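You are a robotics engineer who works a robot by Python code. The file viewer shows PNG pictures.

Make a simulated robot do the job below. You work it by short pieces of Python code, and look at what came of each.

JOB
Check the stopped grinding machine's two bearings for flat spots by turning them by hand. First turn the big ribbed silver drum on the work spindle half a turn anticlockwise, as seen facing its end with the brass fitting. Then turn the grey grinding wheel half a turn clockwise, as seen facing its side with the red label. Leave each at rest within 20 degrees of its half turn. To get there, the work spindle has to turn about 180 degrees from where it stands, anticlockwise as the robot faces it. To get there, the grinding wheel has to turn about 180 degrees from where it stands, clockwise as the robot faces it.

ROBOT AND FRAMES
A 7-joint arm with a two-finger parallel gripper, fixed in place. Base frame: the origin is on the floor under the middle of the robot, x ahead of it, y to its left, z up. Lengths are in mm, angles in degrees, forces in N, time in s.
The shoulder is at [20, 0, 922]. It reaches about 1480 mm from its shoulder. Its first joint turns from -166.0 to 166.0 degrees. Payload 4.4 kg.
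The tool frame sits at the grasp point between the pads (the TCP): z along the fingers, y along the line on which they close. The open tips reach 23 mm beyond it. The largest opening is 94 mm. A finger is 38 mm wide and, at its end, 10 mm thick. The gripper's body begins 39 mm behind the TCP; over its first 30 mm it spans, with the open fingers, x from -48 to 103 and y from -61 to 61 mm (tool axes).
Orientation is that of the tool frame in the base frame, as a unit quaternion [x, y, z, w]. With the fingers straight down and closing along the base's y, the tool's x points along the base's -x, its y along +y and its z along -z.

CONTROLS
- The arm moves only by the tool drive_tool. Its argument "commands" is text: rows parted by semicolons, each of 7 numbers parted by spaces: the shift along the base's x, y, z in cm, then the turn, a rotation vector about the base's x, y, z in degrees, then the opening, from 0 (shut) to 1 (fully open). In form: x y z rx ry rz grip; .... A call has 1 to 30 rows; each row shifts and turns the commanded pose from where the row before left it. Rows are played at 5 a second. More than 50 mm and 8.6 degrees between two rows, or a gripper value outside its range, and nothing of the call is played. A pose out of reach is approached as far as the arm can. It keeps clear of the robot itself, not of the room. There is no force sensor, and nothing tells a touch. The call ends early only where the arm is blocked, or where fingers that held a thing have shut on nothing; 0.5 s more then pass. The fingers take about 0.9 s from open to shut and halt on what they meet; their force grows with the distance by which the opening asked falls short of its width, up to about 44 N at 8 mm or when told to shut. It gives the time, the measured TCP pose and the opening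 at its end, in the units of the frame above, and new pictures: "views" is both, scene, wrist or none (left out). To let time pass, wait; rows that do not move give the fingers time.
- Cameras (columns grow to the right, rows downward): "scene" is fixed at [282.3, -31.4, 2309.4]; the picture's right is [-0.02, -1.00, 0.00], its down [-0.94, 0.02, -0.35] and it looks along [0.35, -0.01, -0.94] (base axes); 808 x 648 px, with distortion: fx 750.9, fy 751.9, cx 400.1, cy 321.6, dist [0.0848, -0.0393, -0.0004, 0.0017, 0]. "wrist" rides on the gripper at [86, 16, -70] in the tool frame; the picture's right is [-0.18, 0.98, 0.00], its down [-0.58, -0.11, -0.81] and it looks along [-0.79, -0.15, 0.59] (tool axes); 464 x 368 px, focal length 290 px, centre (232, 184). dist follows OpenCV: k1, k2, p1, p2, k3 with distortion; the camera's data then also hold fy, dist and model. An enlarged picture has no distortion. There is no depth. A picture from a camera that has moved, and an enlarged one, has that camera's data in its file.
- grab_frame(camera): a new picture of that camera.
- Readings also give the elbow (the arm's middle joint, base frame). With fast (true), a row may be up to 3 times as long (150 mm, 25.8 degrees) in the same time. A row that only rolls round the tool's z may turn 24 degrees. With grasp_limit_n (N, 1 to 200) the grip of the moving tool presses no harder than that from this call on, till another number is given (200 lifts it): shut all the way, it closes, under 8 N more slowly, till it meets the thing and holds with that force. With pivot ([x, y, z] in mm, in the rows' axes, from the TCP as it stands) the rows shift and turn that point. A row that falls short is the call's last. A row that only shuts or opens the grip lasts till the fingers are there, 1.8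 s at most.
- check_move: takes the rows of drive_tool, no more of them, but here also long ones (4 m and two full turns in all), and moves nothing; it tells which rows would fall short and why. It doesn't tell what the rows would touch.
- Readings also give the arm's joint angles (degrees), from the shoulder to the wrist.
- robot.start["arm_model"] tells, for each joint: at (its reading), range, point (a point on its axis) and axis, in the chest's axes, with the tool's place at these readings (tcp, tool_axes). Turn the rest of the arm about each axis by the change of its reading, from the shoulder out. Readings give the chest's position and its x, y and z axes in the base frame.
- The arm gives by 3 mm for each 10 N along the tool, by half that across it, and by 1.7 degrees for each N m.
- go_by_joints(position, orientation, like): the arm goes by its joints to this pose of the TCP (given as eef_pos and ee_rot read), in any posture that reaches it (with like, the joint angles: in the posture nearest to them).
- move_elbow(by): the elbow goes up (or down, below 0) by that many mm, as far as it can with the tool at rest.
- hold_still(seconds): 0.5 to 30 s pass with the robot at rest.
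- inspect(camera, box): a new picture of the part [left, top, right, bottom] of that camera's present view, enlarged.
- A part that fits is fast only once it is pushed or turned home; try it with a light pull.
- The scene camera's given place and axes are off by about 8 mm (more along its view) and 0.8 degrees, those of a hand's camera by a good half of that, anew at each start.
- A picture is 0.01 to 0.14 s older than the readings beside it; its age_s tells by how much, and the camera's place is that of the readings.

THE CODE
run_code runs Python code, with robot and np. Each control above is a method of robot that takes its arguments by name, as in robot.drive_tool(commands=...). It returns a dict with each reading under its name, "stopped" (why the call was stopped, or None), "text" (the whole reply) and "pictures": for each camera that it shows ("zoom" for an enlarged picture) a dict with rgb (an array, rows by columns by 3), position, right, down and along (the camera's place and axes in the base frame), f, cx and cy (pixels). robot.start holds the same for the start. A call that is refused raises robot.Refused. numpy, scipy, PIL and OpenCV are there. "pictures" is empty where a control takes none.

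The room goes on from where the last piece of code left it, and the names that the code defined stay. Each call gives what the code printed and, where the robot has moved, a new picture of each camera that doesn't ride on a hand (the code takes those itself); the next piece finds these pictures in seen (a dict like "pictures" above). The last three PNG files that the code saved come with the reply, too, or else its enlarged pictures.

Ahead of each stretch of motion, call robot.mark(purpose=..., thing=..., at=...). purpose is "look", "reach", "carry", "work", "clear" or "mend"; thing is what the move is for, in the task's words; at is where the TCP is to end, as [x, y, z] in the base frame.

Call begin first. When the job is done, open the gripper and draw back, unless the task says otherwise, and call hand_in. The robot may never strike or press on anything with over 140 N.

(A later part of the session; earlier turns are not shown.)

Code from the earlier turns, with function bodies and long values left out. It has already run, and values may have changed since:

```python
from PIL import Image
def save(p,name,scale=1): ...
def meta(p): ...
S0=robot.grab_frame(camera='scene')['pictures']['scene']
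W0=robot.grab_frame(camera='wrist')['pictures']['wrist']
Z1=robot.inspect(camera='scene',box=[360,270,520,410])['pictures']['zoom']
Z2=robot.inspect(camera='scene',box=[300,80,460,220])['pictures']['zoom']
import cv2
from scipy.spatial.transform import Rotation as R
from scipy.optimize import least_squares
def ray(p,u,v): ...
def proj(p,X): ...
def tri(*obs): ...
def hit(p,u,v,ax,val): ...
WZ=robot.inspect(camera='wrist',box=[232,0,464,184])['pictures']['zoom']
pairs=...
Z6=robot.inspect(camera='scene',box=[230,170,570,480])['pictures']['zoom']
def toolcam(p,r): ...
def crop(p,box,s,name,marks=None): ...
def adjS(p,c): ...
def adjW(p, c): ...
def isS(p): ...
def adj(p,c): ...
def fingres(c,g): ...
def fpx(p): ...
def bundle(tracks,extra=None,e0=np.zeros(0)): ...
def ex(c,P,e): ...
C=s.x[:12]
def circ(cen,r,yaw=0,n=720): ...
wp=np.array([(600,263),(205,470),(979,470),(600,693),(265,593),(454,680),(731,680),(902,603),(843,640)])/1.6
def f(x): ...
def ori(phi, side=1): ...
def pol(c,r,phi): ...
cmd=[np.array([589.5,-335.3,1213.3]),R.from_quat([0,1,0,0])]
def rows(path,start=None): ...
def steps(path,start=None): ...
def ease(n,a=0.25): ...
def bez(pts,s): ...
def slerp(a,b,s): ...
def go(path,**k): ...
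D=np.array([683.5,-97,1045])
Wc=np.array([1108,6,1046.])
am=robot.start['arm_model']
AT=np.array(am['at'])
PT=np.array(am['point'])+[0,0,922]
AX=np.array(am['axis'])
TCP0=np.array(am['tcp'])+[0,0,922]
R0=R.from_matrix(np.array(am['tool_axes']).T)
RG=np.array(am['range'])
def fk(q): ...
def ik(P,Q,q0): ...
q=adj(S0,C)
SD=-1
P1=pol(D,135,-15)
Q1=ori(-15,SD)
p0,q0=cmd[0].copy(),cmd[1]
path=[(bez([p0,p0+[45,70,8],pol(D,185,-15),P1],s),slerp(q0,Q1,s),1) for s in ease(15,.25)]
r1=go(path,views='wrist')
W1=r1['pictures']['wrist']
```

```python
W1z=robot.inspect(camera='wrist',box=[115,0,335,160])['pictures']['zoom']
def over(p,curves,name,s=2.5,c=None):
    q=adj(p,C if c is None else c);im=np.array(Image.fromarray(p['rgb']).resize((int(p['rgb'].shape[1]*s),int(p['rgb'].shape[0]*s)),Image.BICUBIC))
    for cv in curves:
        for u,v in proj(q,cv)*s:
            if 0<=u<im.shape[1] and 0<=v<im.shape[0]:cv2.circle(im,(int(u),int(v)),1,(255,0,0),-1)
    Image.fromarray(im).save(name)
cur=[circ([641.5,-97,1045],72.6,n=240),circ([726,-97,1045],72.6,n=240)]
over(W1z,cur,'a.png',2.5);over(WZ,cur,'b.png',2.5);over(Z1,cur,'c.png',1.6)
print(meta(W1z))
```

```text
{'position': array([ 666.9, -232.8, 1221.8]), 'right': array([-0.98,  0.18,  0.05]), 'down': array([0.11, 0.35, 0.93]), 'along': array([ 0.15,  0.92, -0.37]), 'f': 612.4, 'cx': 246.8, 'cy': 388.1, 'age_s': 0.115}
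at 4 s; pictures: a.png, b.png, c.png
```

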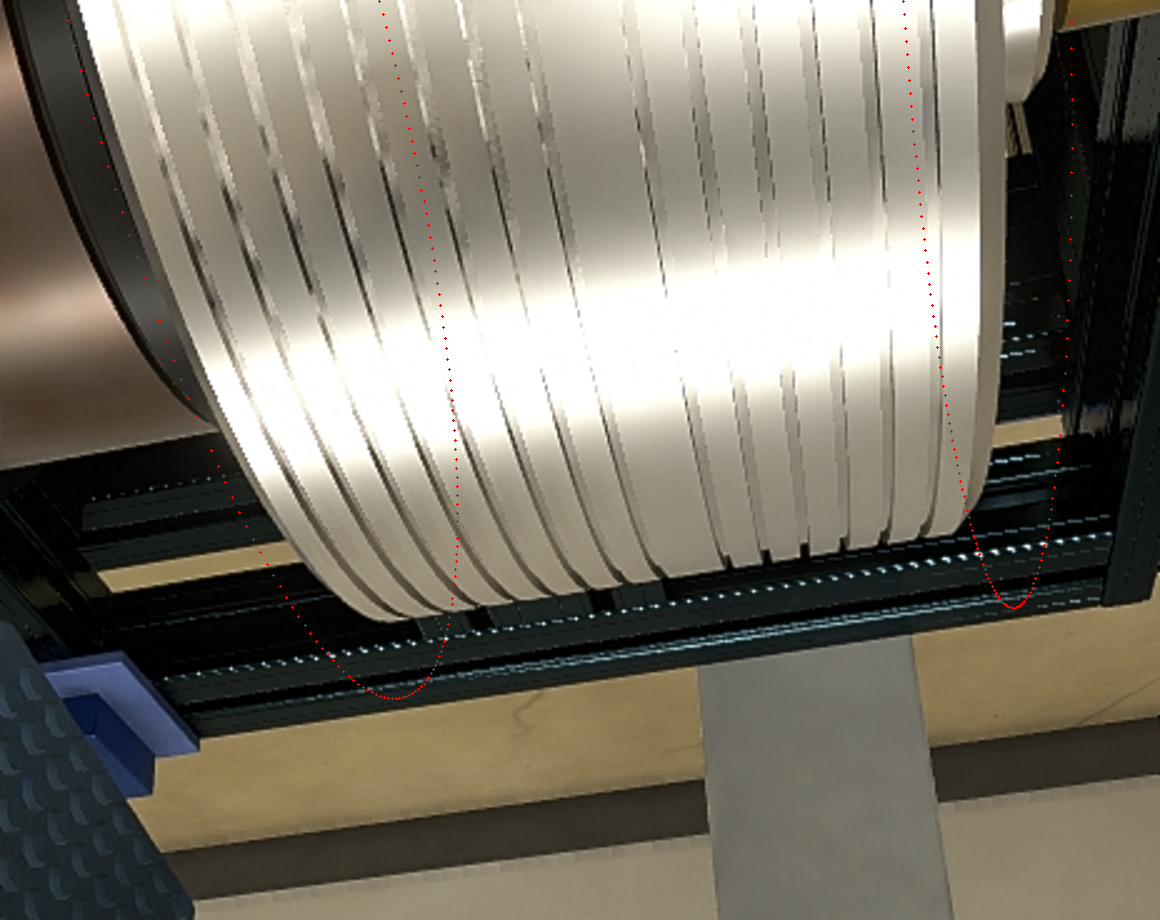

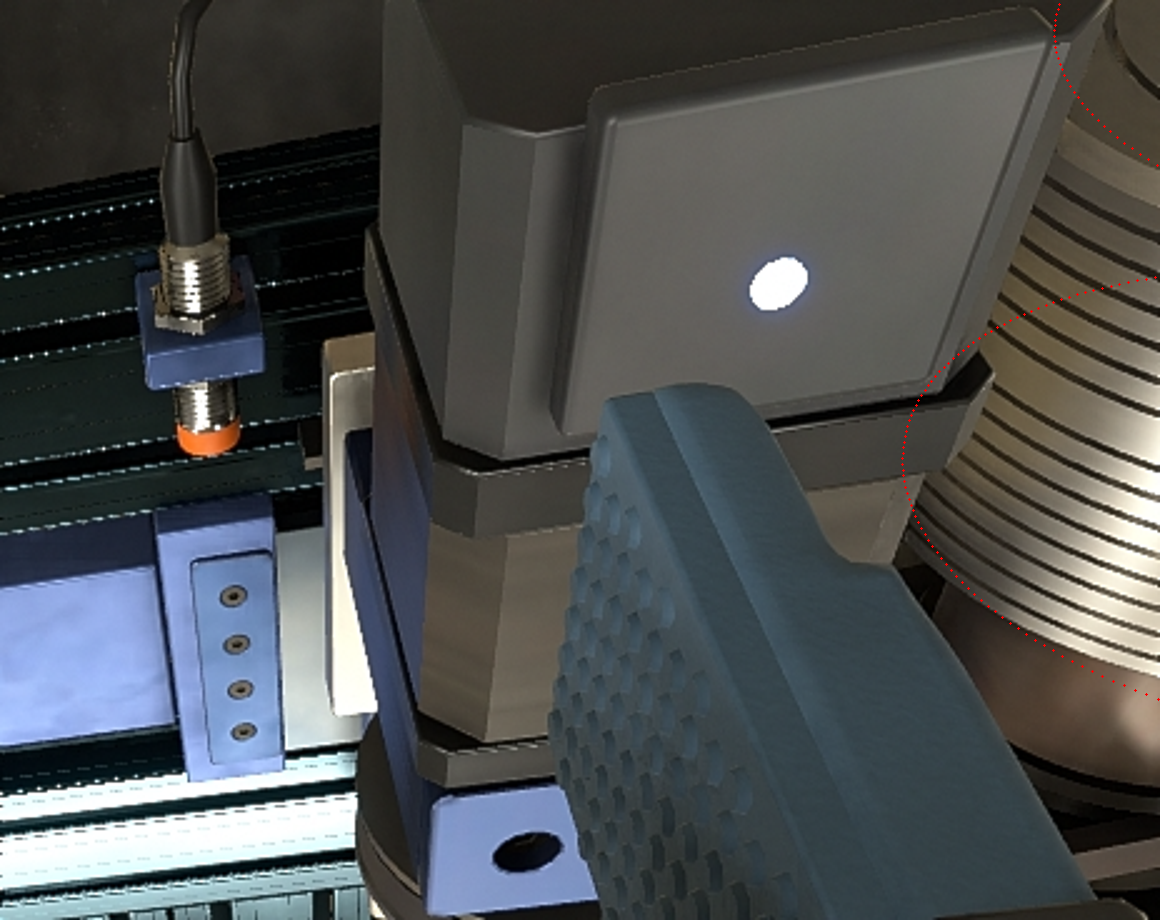

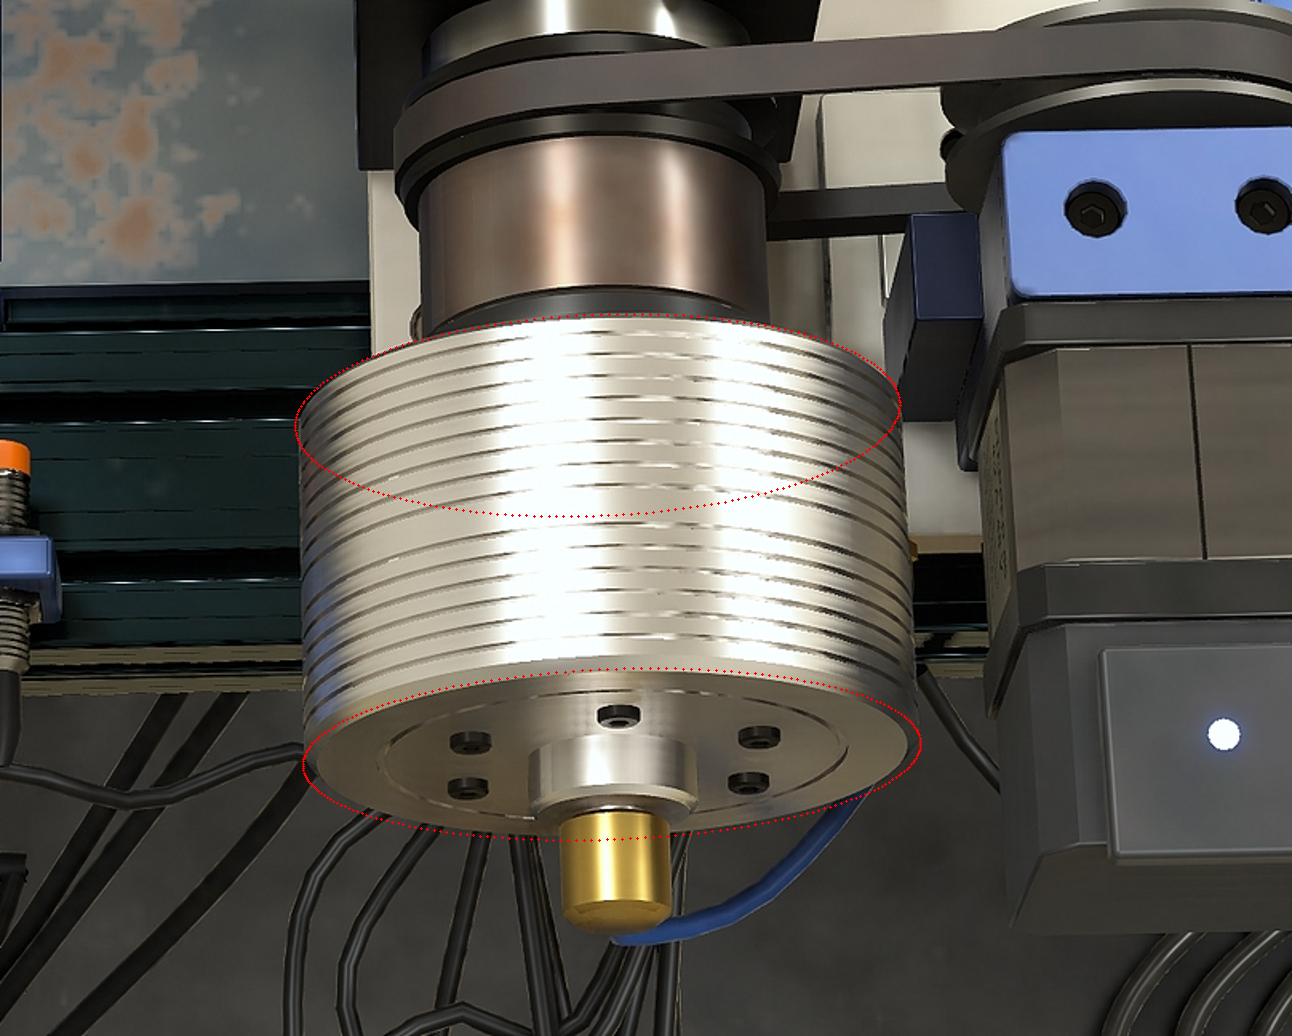

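```python
edges=[(W1z,2.5,'r',[(80,8),(213,418),(290,541),(340,597),(397,621)]),(W1z,2.5,'c',[(977,20),(980,200),(979,350),(972,490),(955,533)]),(W1z,2.5,'f',[(1003,20),(1005,200),(1001,350),(993,440),(983,490)]),
(WZ,2.5,'r',[(912,516),(960,573),(1050,635),(1155,677)]),(WZ,2.5,'c',[(1058,152),(1100,182),(1158,212)]),(WZ,2.5,'f',[(1068,122),(1110,152),(1158,177)]),
(Z1,1.6,'r',[(625,317),(420,343),(830,341),(330,381),(890,382)]),(Z1,1.6,'f',[(625,672),(318,765),(907,742),(560,836),(400,704),(830,692)]),(Z1,1.6,'c',[(625,657),(304,745),(917,725)]),
(Z2,1.6,'w',(wp*1.6).tolist()),(Z2,1.6,'wb',[(600,191),(305,263),(873,261)])]
def sdist(poly,pts):
    o=[]
    for p in pts:
        i=np.argmin(((poly-p)**2).sum(1));t=poly[(i+1)%len(poly)]-poly[i-1];t/=np.linalg.norm(t);d=p-poly[i];o.append(t[0]*d[1]-t[1]*d[0])
    return np.array(o)
def curves(e,n=720):
    zp,xf,yc,zc,Rr,ch,L,yaw,wx,wy,wz,wr,wt=e[:13];ax=np.array([np.cos(np.radians(yaw)),np.sin(np.radians(yaw)),0]);c0=np.array([xf,yc,zc]);w0=np.array([wx,wy,wz])
    return {'f':circ(c0,Rr-ch,yaw,n),'c':circ(c0+ch*ax,Rr,yaw,n),'r':circ(c0+L*ax,Rr,yaw,n),'w':circ(w0,wr,yaw,n),'wb':circ(w0+wt*ax,wr,yaw,n)}
def ex2(c,P,e):
    r=[ex(c,P,e)];cv=curves(e)
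    for p,s_,k,pts in edges:r.append(sdist(proj(adj(p,c),cv[k]),np.array(pts)/s_)/fpx(p)/(0.3 if isS(p) else 0.7))
    ax=np.array([np.cos(np.radians(e[7])),np.sin(np.radians(e[7])),0]);ay=np.cross([0,0,1],ax)
    r.append(np.array([(P['s1']-P['s2'])@ax,(P['s3']-P['s4'])@ax,(P['h2']-P['h3'])@ay,(P['h4']-P['h5'])@ay])/.6)
    r.append([(e[11]-100)/2])
    return np.concatenate(r)
tracks=pairs+[('blk',(Z6,160,194),(W1z,123/2.5,650/2.5))]
e0=np.array([914,646,-98,1033,73,2.5,84,0,1098,6,1046,100,20.])
s,sd=bundle(tracks,ex2,e0);C=s.x[:12];E=s.x[-13:]
print(C,s.cost);print(E);print(sd[-13:]);print(s.fun[-70:].round(1))
for t,X in zip(tracks,s.x[20:-13].reshape(-1,3)):print(t[0],X)
cur=list(curves(E,240).values())[:3]
over(W1z,cur,'a.png',2.5)
```

```text
[ 2.61  3.5  -3.96 -0.03  0.83  0.11 -3.06 -0.18 -3.5   0.14  0.14  0.18] 22.833083672874412
[ 915.58  644.54  -97.8  1031.77   72.77    2.77   83.96    0.52 1095.13    7.58 1043.93  100.     20.64]
[ 4.4   0.37  1.01  1.66  0.56  0.19  0.69  0.29 16.7   2.98 26.52  2.    0.84]
[ 0.2 -0.1  0.7 -4.4  0.4 -0.1  0.   0.1 -0.1  0.   0.1 -0.1  0.1 -0.1 -1.4  2.5  0.5 -0.3  0.  -0.4  0.1  0.2 -0.5 -0.1 -0.1  0.   0.1  0.3  0.3
 -4.5 -2.9 -1.1 -0.2 -0.1  0.4  0.8  0.5  0.5  0.5  0.1  0.3  1.7  0.1  0.5 -0.4 -1.   0.1  1.3  0.1 -1.3 -0.6  0.4 -0.3  0.   0.   0.3  0.  -0.8
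  0.1  1.  -0.5  0.1  0.   0.5 -0.5 -0.   0.1 -0.  -0.1  0. ]
s1 [ 781.64 -676.87  915.53]
s2 [ 781.25 -632.5   915.59]
s3 [ 950.6  -501.53  915.63]
s4 [ 950.92 -545.41  915.53]
h1 [ 823.39 -676.41  915.58]
h2 [ 908.4  -501.23  915.65]
h3 [ 865.66 -501.61  915.53]
h4 [ 905.01 -549.01  915.63]
h5 [ 827.5  -549.63  915.51]
prox [ 755.98 -307.79  932.98]
mh [ 759.69 -253.52 1088.47]
sc [ 899.31 -302.26  912.7 ]
led [ 629.32 -233.17 1092.92]
blk [916.21 195.77 903.47]
at 4 s; pictures: a.png
```

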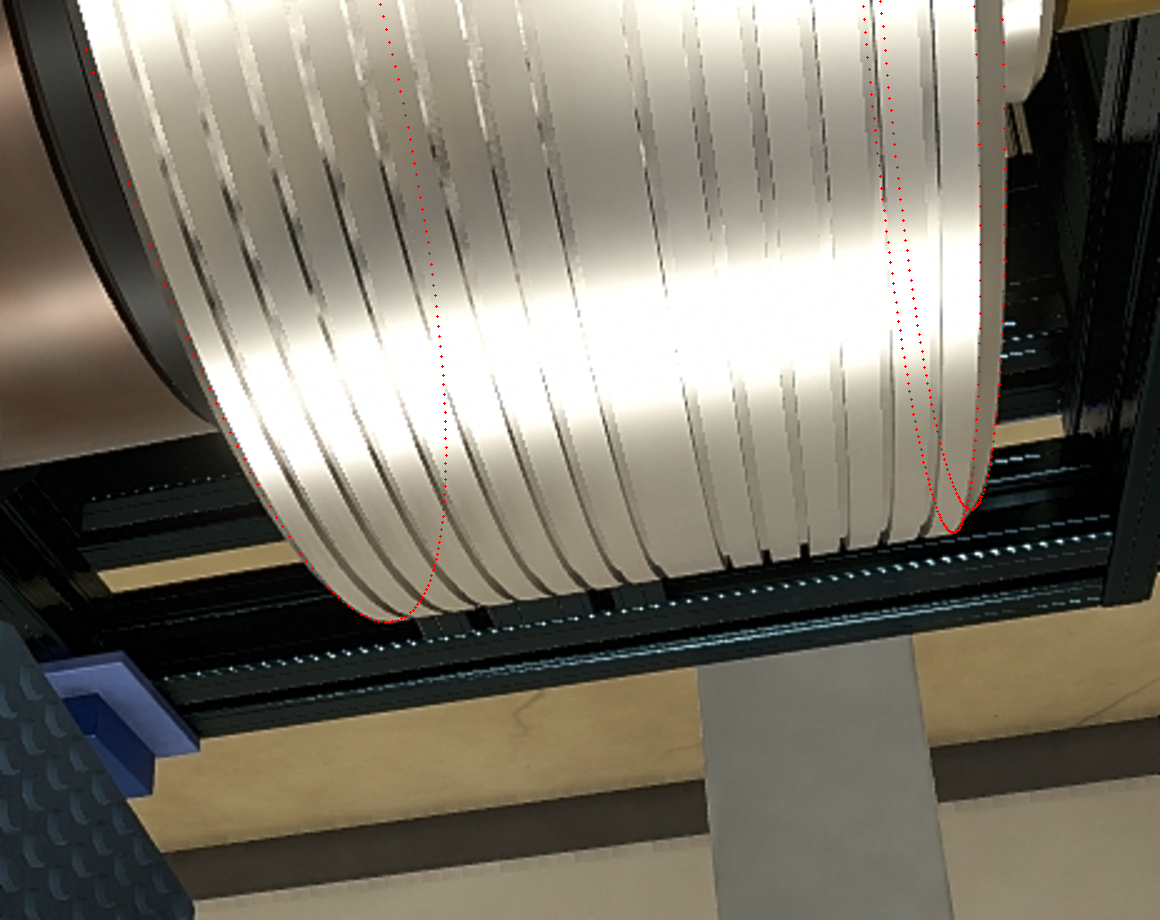

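```python
D=np.array([688.1,-97.2,1031.8]);A0=-13.5;RD=74
p0,q0=cmd[0].copy(),cmd[1]
path=[(bez([p0,pol(D,135,A0),pol(D,120,A0),pol(D,100,A0),pol(D,RD,A0)],s),slerp(q0,ori(A0,SD),min(1,2*s)),1) for s in ease(8,.35)]
print(np.array([p[0] for p in path]))
robot.mark(purpose='reach',thing='ribbed silver drum',at=pol(D,RD,A0).round(0).tolist())
r2=go(path,views='wrist');W2=r2['pictures']['wrist'];over(W2,cur,'w2.png',2.5)
```

```text
[[ 684.1  -131.5  1173.69]
 [ 685.55 -130.13 1168.34]
 [ 687.04 -127.72 1158.65]
 [ 687.81 -124.67 1146.16]
 [ 688.06 -121.18 1131.69]
 [ 688.1  -117.65 1117.  ]
 [ 688.1  -115.3  1107.19]
 [ 688.1  -114.47 1103.76]]
time_s: 5.4
eef_pos: [687.7, -114.3, 1103.5]
ee_rot: [0.703, -0.701, -0.086, -0.084]
gripper_width: 94.0
joint angles: [13.1, -1.5, 18.0, 106.0, 15.1, 61.7, -110.9]
elbow: [151.7, -30.7, 1571.2]
joints allow a turn about the tool's z of: [280.0, -60.0]
chest position: [0.5, 1.9, 922.3]
chest axes: [[1.0, 0.0, 0.0], [0.0, 1.0, 0.0], [0.0, 0.0, 1.0]]
stopped None err [-0.4   0.17 -0.26] [0.31 0.14 0.18]
at 5 s; pictures: scene, w2.png
```

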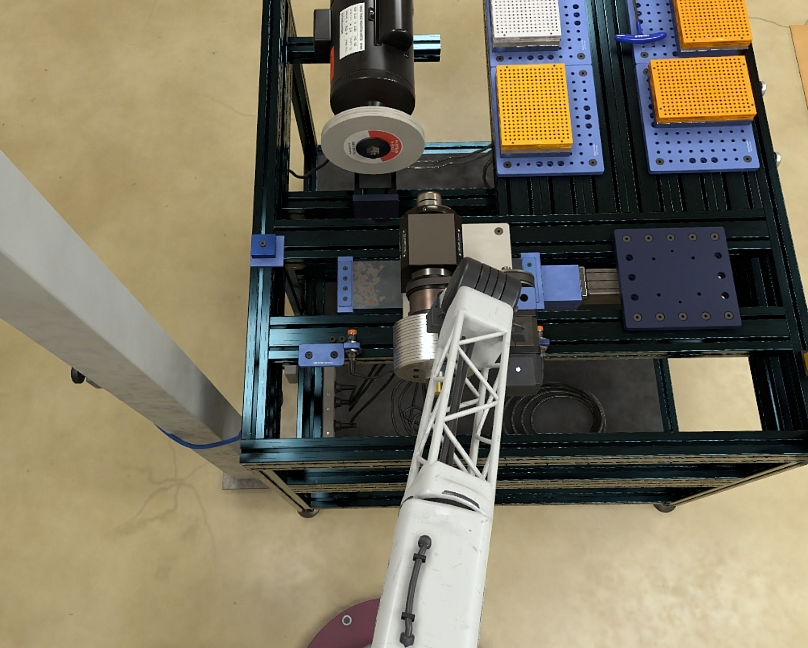

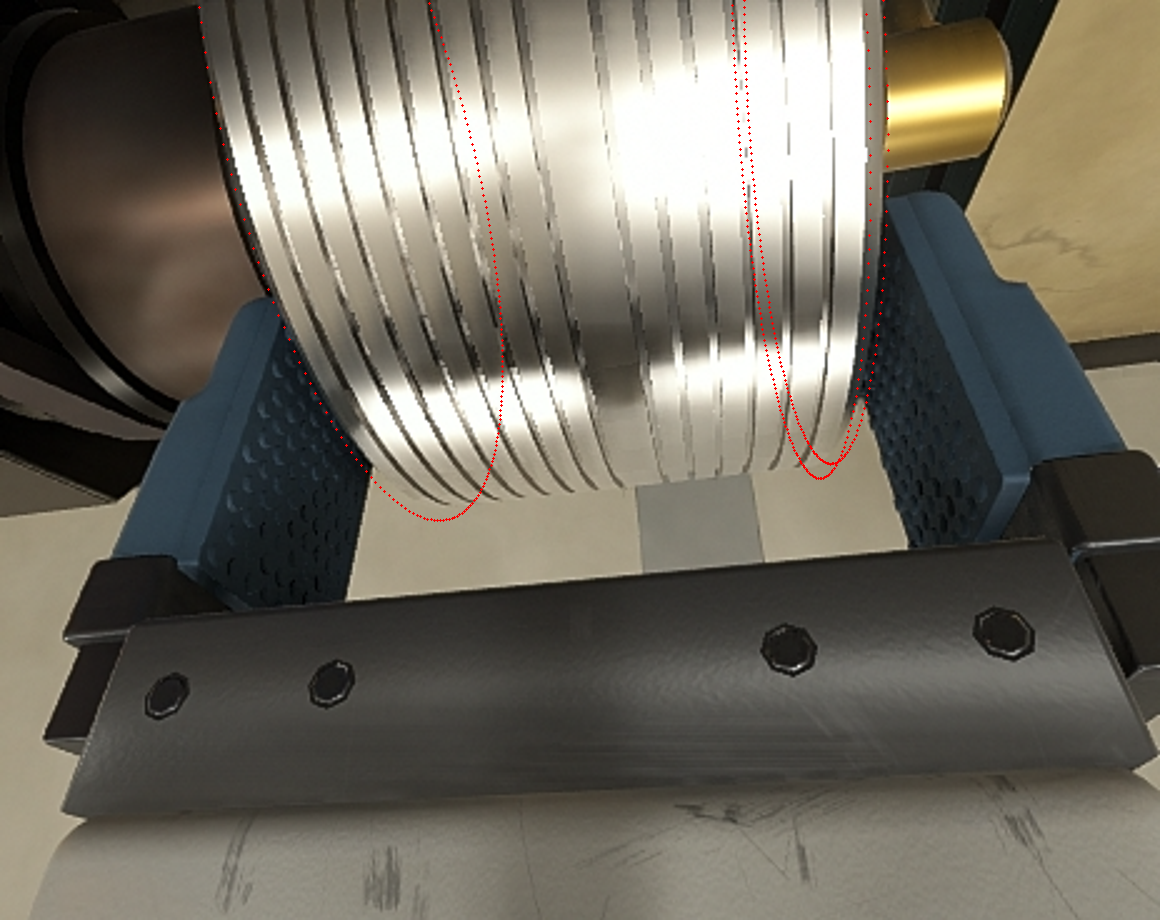

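```python
edges2=edges+[(W2,2.5,'r',[(201,5),(218,130),(270,293),(372,467),(445,508)]),(W2,2.5,'f',[(882,20),(889,130),(883,270)]),(W2,2.5,'c',[(864,20),(866,160),(812,467)])]
s,sd=bundle(tracks,lambda c,P,e:(globals().__setitem__('edges',edges2),ex2(c,P,e))[1],E);C=s.x[:12];E=s.x[-13:]
print(C,s.cost);print(E);print(sd[-13:]);print(s.fun[-18:].round(1))
NB=[385,180,475,250]
N0=robot.inspect(camera='scene',box=NB)['pictures']['zoom'];save(N0,'n0.png')
G0=robot.inspect(camera='scene',box=[360,270,520,410])['pictures']['zoom'];save(G0,'g0.png')
```

```text
[ 0.63  2.1   4.52  0.05  0.89  0.23 -2.99  0.26 -3.32  0.36  0.11  0.14] 34.326206238840086
[ 910.57  644.15  -97.12 1029.22   73.37    2.86   85.04    0.74 1091.17    9.78 1052.3   100.     20.69]
[ 4.31  0.29  0.76  1.36  0.49  0.17  0.51  0.26 16.55  2.67 26.16  2.    0.85]
[ 0.6 -0.7 -1.2  1.7  1.1 -1.9 -3.7  0.4 -1.9 -0.9  0.   1.2  1.  -0.1  0.2 -0.  -0.2 -0. ]
at 5 s; pictures: n0.png, g0.png
```

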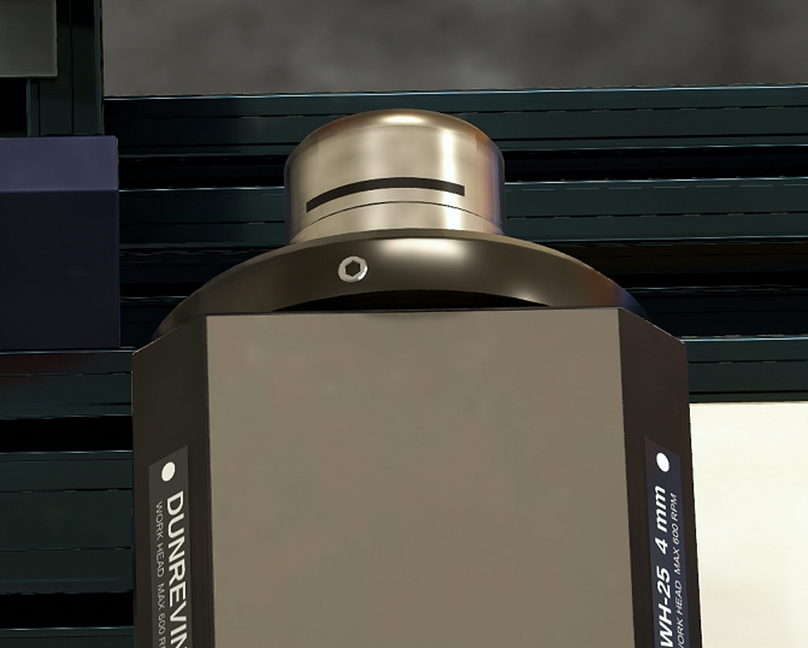

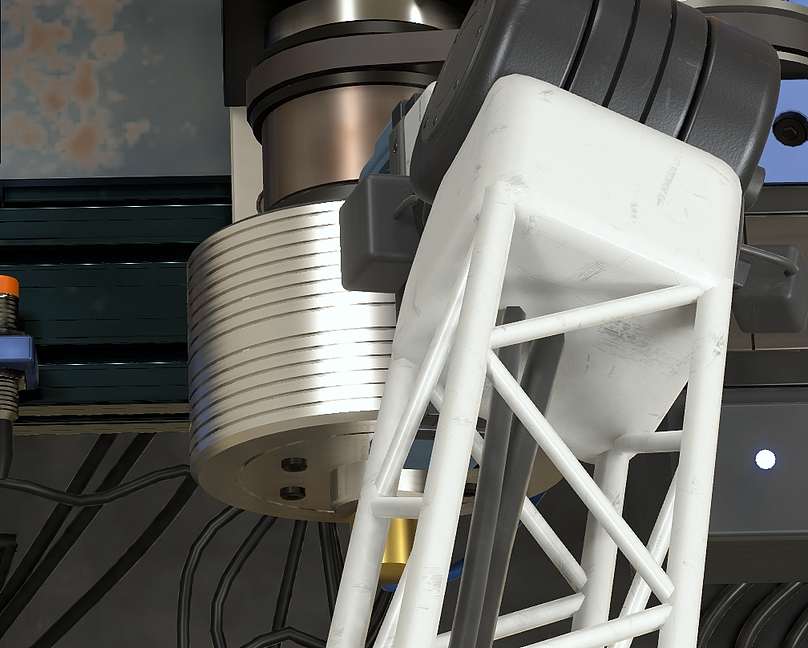

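```python
D=np.array([688.0,-96.6,1029.6]);v=cmd[0]-D;RD=float(np.hypot(v[1],v[2]));A0=float(np.degrees(np.arctan2(v[1],v[2])));print(RD,A0)
robot.mark(purpose='work',thing='ribbed silver drum',at=pol(D,RD,A0+90).round(0).tolist())
path=[(cmd[0].copy(),cmd[1],0)]+[(pol(D,RD,A0+90*s)+[-0.6*s,0,0],ori(A0+90*s,SD),0) for s in ease(15,.25)]
print(steps(path))
r3=go(path,views='wrist');W3=r3['pictures']['wrist'];cur=list(curves(E,240).values())[:3];over(W3,cur,'w3.png',2.5)
N1=robot.inspect(camera='scene',box=NB)['pictures']['zoom'];save(N1,'n1.png')
G1=robot.inspect(camera='scene',box=[360,270,520,410])['pictures']['zoom'];save(G1,'g1.png')
```

```text
76.27931301730429 -13.552460633539381
[10.64  8.  ]
time_s: 9.5
eef_pos: [685.7, -24.6, 1049.5]
ee_rot: [0.553, -0.552, 0.442, 0.441]
gripper_width: 85.8
joint angles: [-12.5, 3.6, 27.0, 108.2, -72.3, 88.5, -40.0]
elbow: [248.4, 49.3, 1526.4]
joints allow a turn about the tool's z of: [220.0, -130.0]
chest position: [0.5, 1.9, 922.3]
chest axes: [[1.0, 0.0, 0.0], [0.0, 1.0, 0.0001], [0.0, -0.0001, 1.0]]
stopped None err [-1.7  -2.16  2.03] [-0.81 -0.01  0.11]
at 10 s; pictures: scene, w3.png, n1.png, g1.png
```

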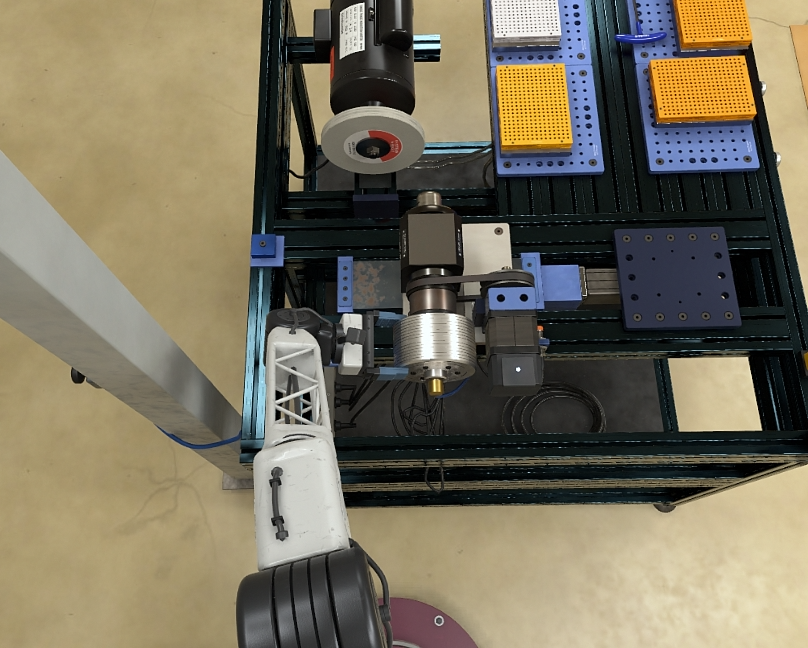

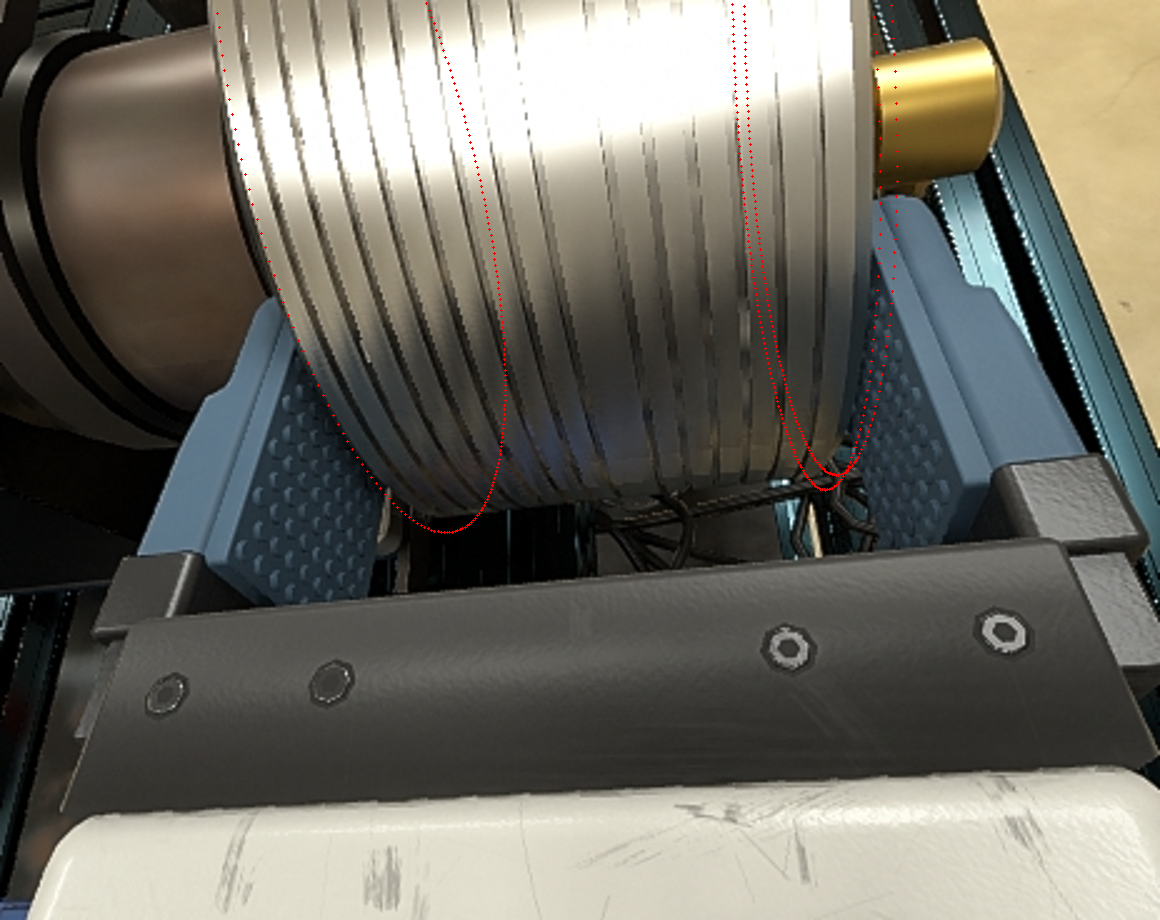

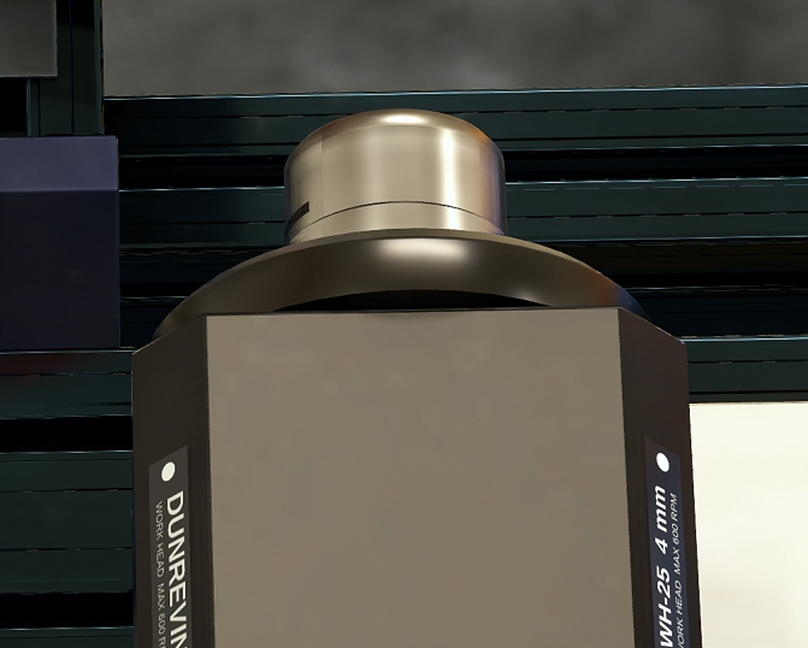

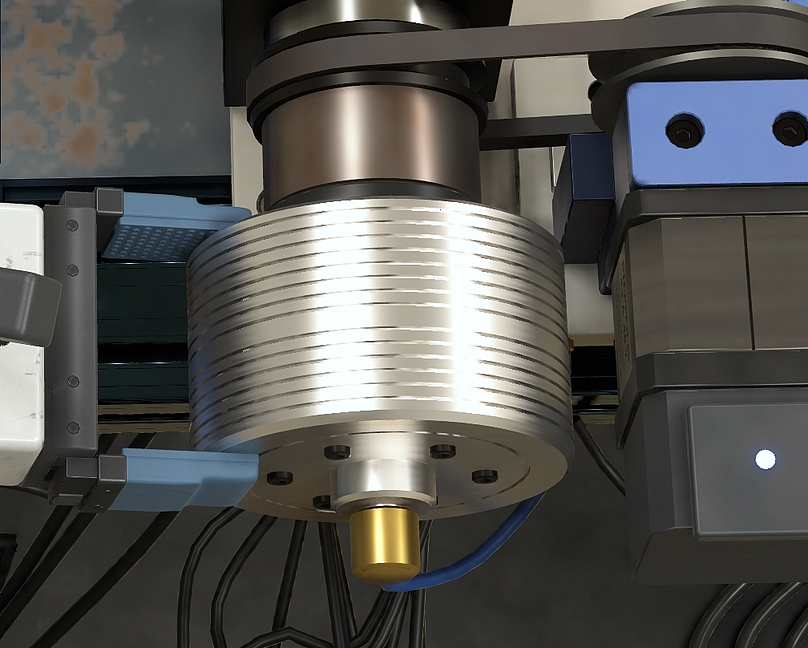

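```python
def screwang(p,pts,k):
    q=adj(p,C)
    def f(x):
        X=[pol([640.5,x[0],x[1]],x[2],x[3]+60*i) for i in k];return (proj(q,X)-np.array(pts)).ravel()
    s=least_squares(f,[-97,1030,39,0]);return s.x,np.abs(s.fun).max()
print(screwang(Z1,[(386.5,449.5),(294,466),(292.5,495),(474.5,462.5),(468,492)],[0,1,2,-1,-2]))
print(screwang(G1,[(337,454),(279.5,480),(443,453),(484.5,478)],[0,1,-1,-2]))
pe=cmd[0].copy()
D2=np.array([686.6,-98.3,1029.0]);RD2=75.5;B0=-13.5
off=pe-pol(D2,RD2,A0+90)
robot.mark(purpose='reach',thing='ribbed silver drum',at=pol(D2,RD2,B0).round(0).tolist())
path=[(pe,cmd[1],1)]+[(pol(D2,RD2,A0+90+(B0-A0-90)*s)+off*max(0,1-4*s),ori(A0+90+(B0-A0-90)*s,SD),1) for s in ease(15,.25)]
print(steps(path))
r4=go(path,views='wrist');W4=r4['pictures']['wrist'];over(W4,cur,'w4.png',2.5)
N2=robot.inspect(camera='scene',box=NB)['pictures']['zoom'];save(N2,'n2.png')
G2=robot.inspect(camera='scene',box=[360,270,520,410])['pictures']['zoom'];save(G2,'g2.png')
```

```text
(array([ -96.94, 1033.62,   39.23,    0.2 ]), np.float64(1.0209454719267228))
(array([ -96.93, 1033.94,   39.27,   27.68]), np.float64(0.6871396232083953))
[10.73  8.  ]
time_s: 13.5
eef_pos: [685.9, -115.8, 1102.6]
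ee_rot: [0.703, -0.701, -0.082, -0.085]
gripper_width: 94.0
joint angles: [13.2, -1.7, 18.1, 106.2, 15.2, 61.1, -111.2]
elbow: [148.5, -29.5, 1573.6]
joints allow a turn about the tool's z of: [280.0, -60.0]
chest position: [0.5, 1.9, 922.3]
chest axes: [[1.0, 0.0, 0.0], [0.0, 1.0, 0.0], [0.0, 0.0, 1.0]]
stopped None err [-0.7   0.13  0.19] [ 0.07 -0.26  0.13]
at 14 s; pictures: scene, w4.png, n2.png, g2.png
```

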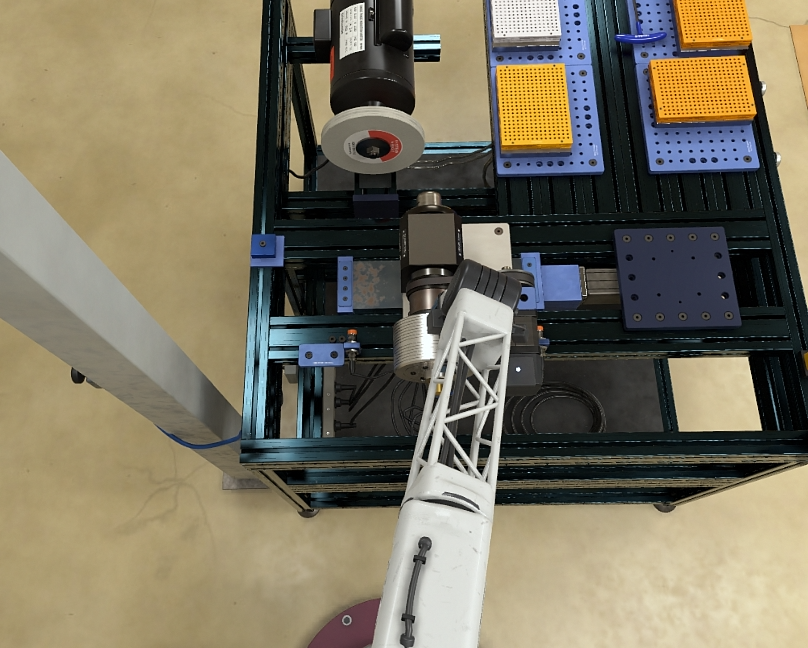

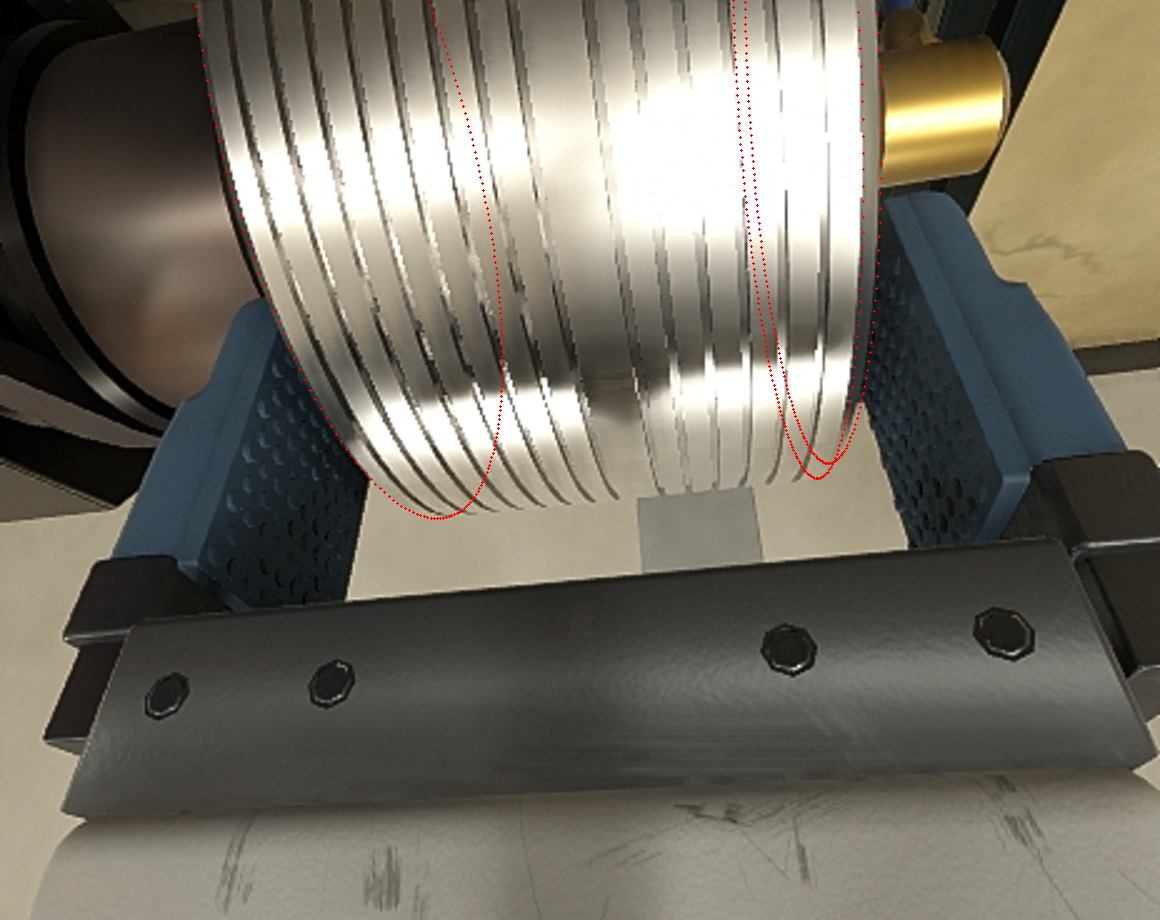

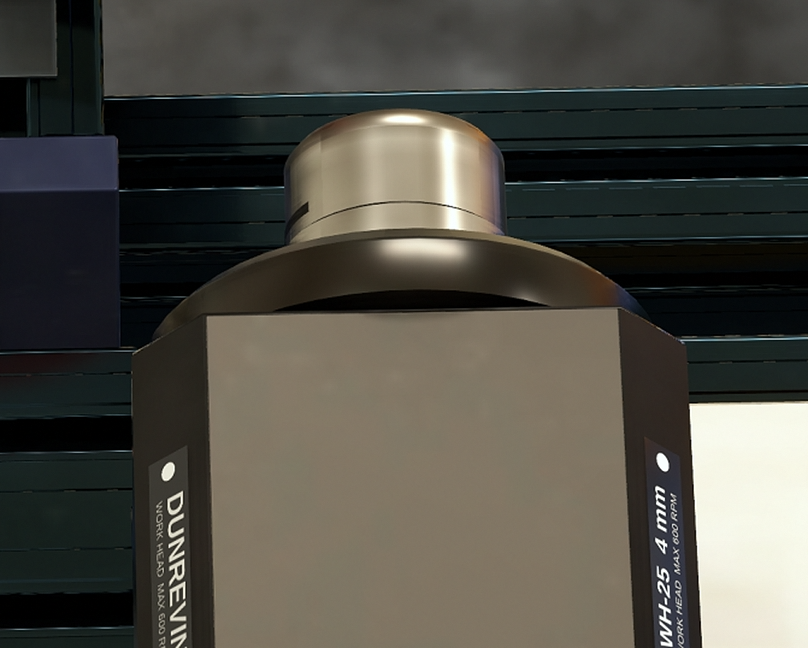

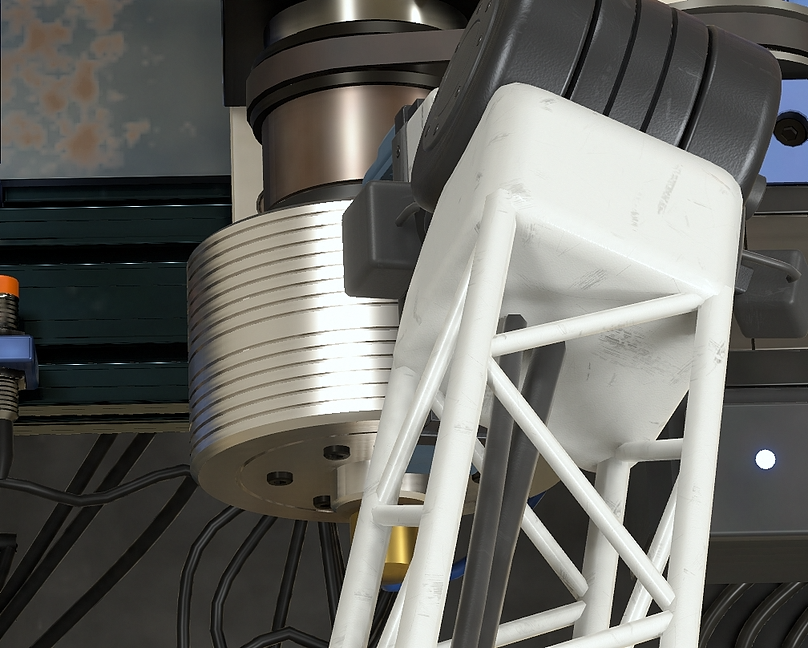

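```python
B1=B0+93
robot.mark(purpose='work',thing='ribbed silver drum',at=pol(D2,RD2,B1).round(0).tolist())
path=[(cmd[0].copy(),cmd[1],0)]+[(pol(D2,RD2,B0+93*s),ori(B0+93*s,SD),0) for s in ease(15,.25)]
print(steps(path))
r5=go(path,views='wrist');W5=r5['pictures']['wrist']
N3=robot.inspect(camera='scene',box=NB)['pictures']['zoom'];save(N3,'n3.png')
G3=robot.inspect(camera='scene',box=[360,270,520,410])['pictures']['zoom'];save(G3,'g3.png')
H3=robot.inspect(camera='scene',box=[255,285,415,405])['pictures']['zoom'];save(H3,'h3.png',1.5)
```

```text
[10.88  8.27]
time_s: 17.4
eef_pos: [686.6, -25.5, 1045.8]
ee_rot: [-0.54, 0.541, -0.455, -0.456]
gripper_width: 86.1
joint angles: [-12.6, 4.2, 27.5, 108.2, -74.2, 90.6, -38.9]
elbow: [258.8, 54.6, 1521.1]
joints allow a turn about the tool's z of: [220.0, -130.0]
chest position: [0.5, 1.8, 922.3]
chest axes: [[1.0, 0.0, 0.0], [0.0, 1.0, 0.0001], [0.0, -0.0001, 1.0]]
stopped None err [ 0.   -1.44  3.04] [-0.74  0.01 -0.11]
at 17 s; pictures: scene, n3.png, g3.png, h3.png
```

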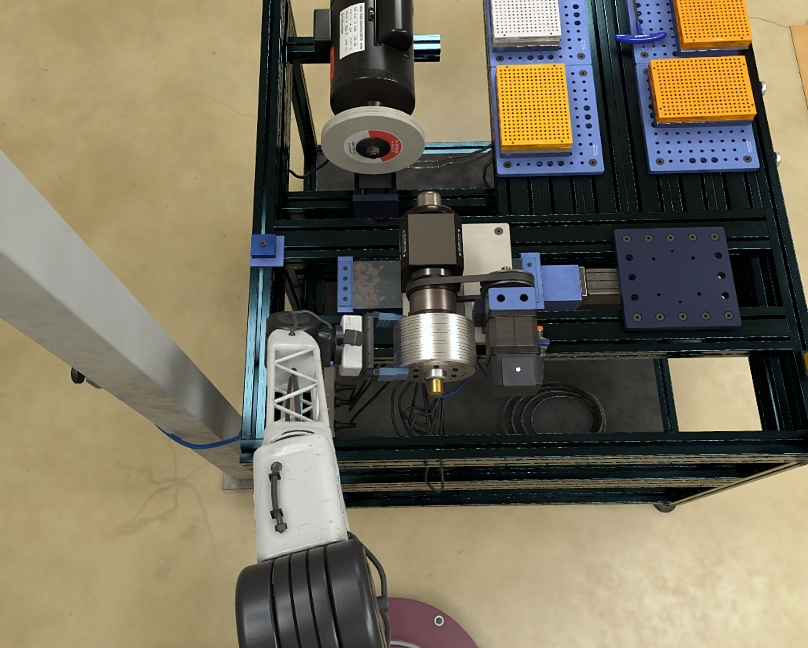

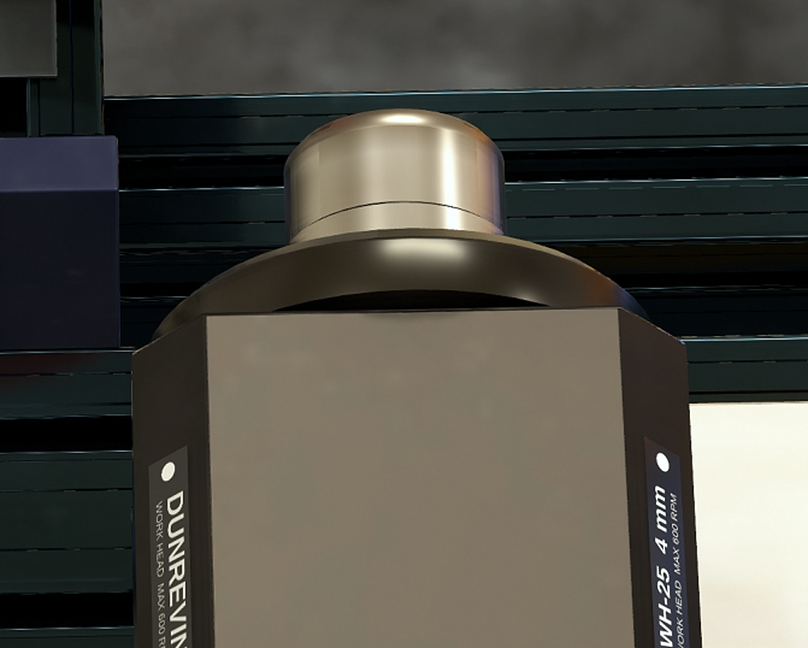

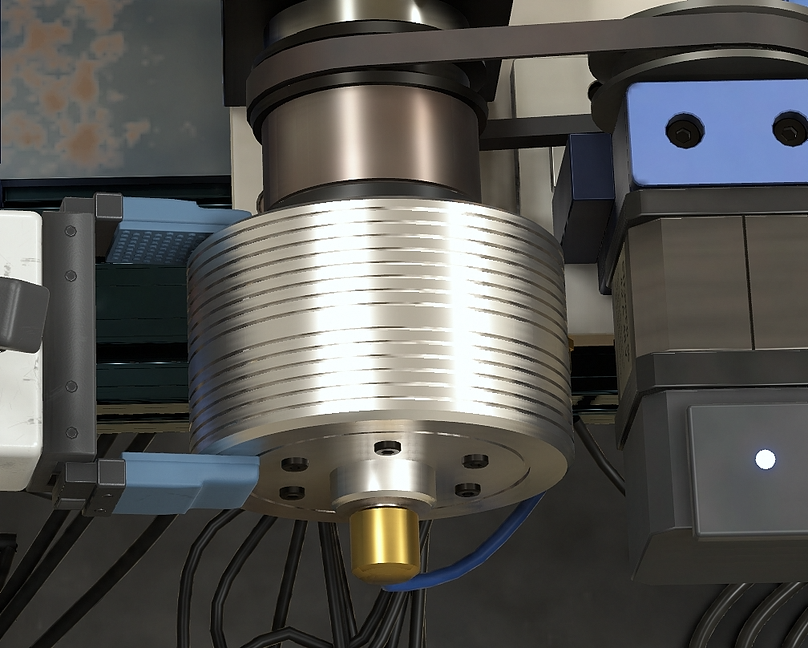

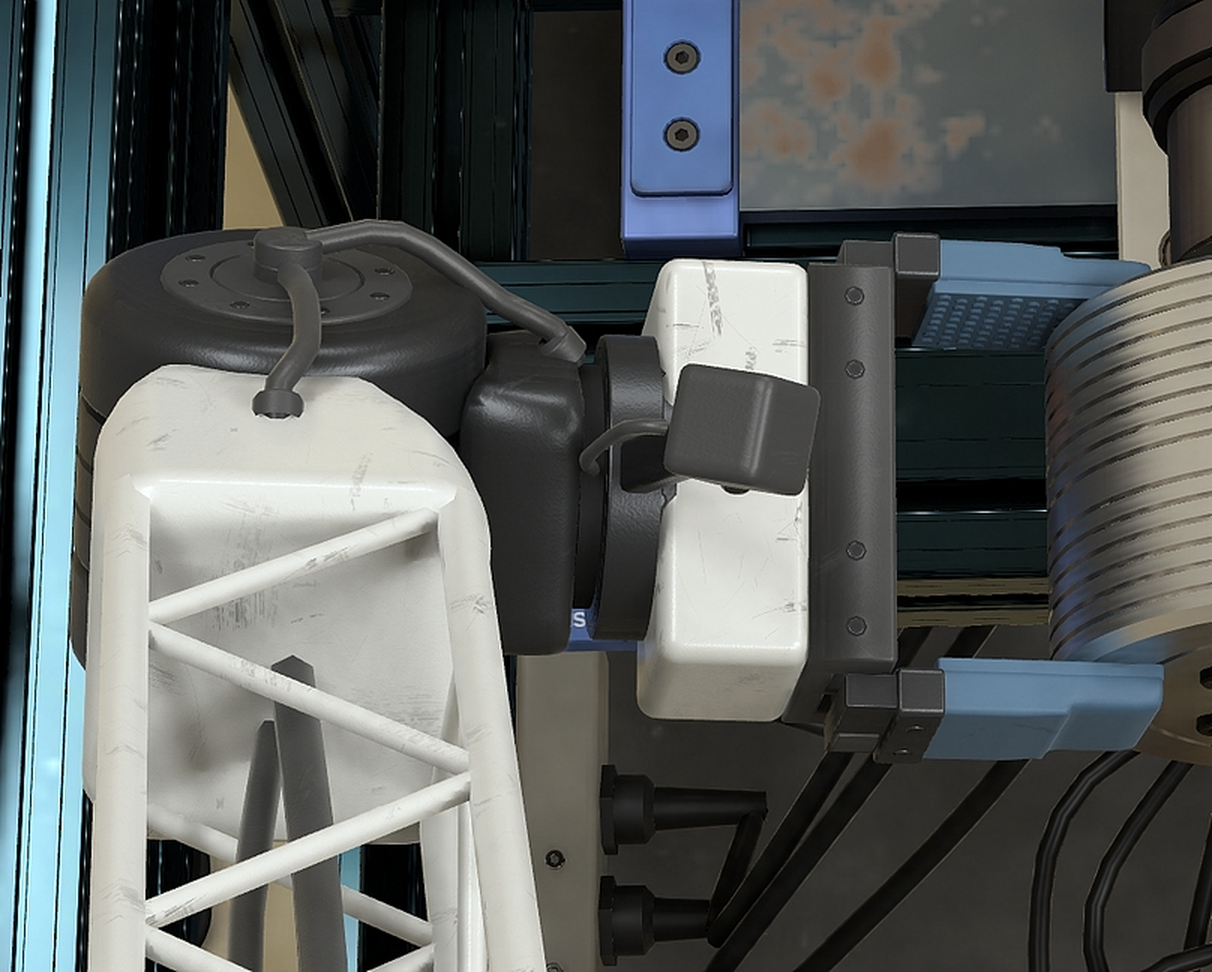

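```python
print(screwang(G3,[(387.5,449.5),(294.5,466),(292,494.5),(475,463),(467.5,492.5)],[0,1,2,-1,-2]))
S=adj(S0,C)
def vline(obs):
    A=[];b=[]
    for p,u,v in obs:
        o,d=ray(p,u,v);n=np.array([-d[1],d[0]]);n/=np.linalg.norm(n);A.append(n);b.append(n@o[:2])
    return np.linalg.lstsq(np.array(A),np.array(b),rcond=None)[0]
w1=adj(W1,C)
print('post far corner',vline([(S,0,150),(S,243,415),(w1,622/2.5,340/2.5),(w1,637/2.5,560/2.5)]))
print('post near corner',vline([(S,0,255),(S,240,455),(w1,722/2.5,320/2.5),(w1,756/2.5,550/2.5)]))
w0=adj(W0,C)
print('tray',tri((S,571,148),(w0,495/2,447/2)),'plate',tri((S,593,162),(w0,452/2,432/2)),tri((S,503,166),(w0,594/2,420/2)))
z6=adj(Z6,C)
print('housing',tri((z6,424,198),(w1,182/2.5,313/2.5)))
T1=robot.inspect(camera='scene',box=[440,40,640,230])['pictures']['zoom'];save(T1,'t1.png',1.3)
T2=robot.inspect(camera='scene',box=[220,90,400,280])['pictures']['zoom'];save(T2,'t2.png',1.3)
```

```text
(array([ -96.94, 1033.47,   39.24,   -0.38]), np.float64(1.1674748287043712))
post far corner [718.57 372.7 ]
post near corner [619.88 379.05]
tray (array([1164.04, -405.66,  918.24]), [2.0, 2.0]) plate (array([1137.81, -455.29,  904.33]), [0.3, 0.3]) (array([1134.58, -269.47,  906.46]), [6.4, 6.4])
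housing (array([ 829.13,  -55.03, 1080.28]), [0.0, 0.0])
at 17 s; pictures: t1.png, t2.png
```

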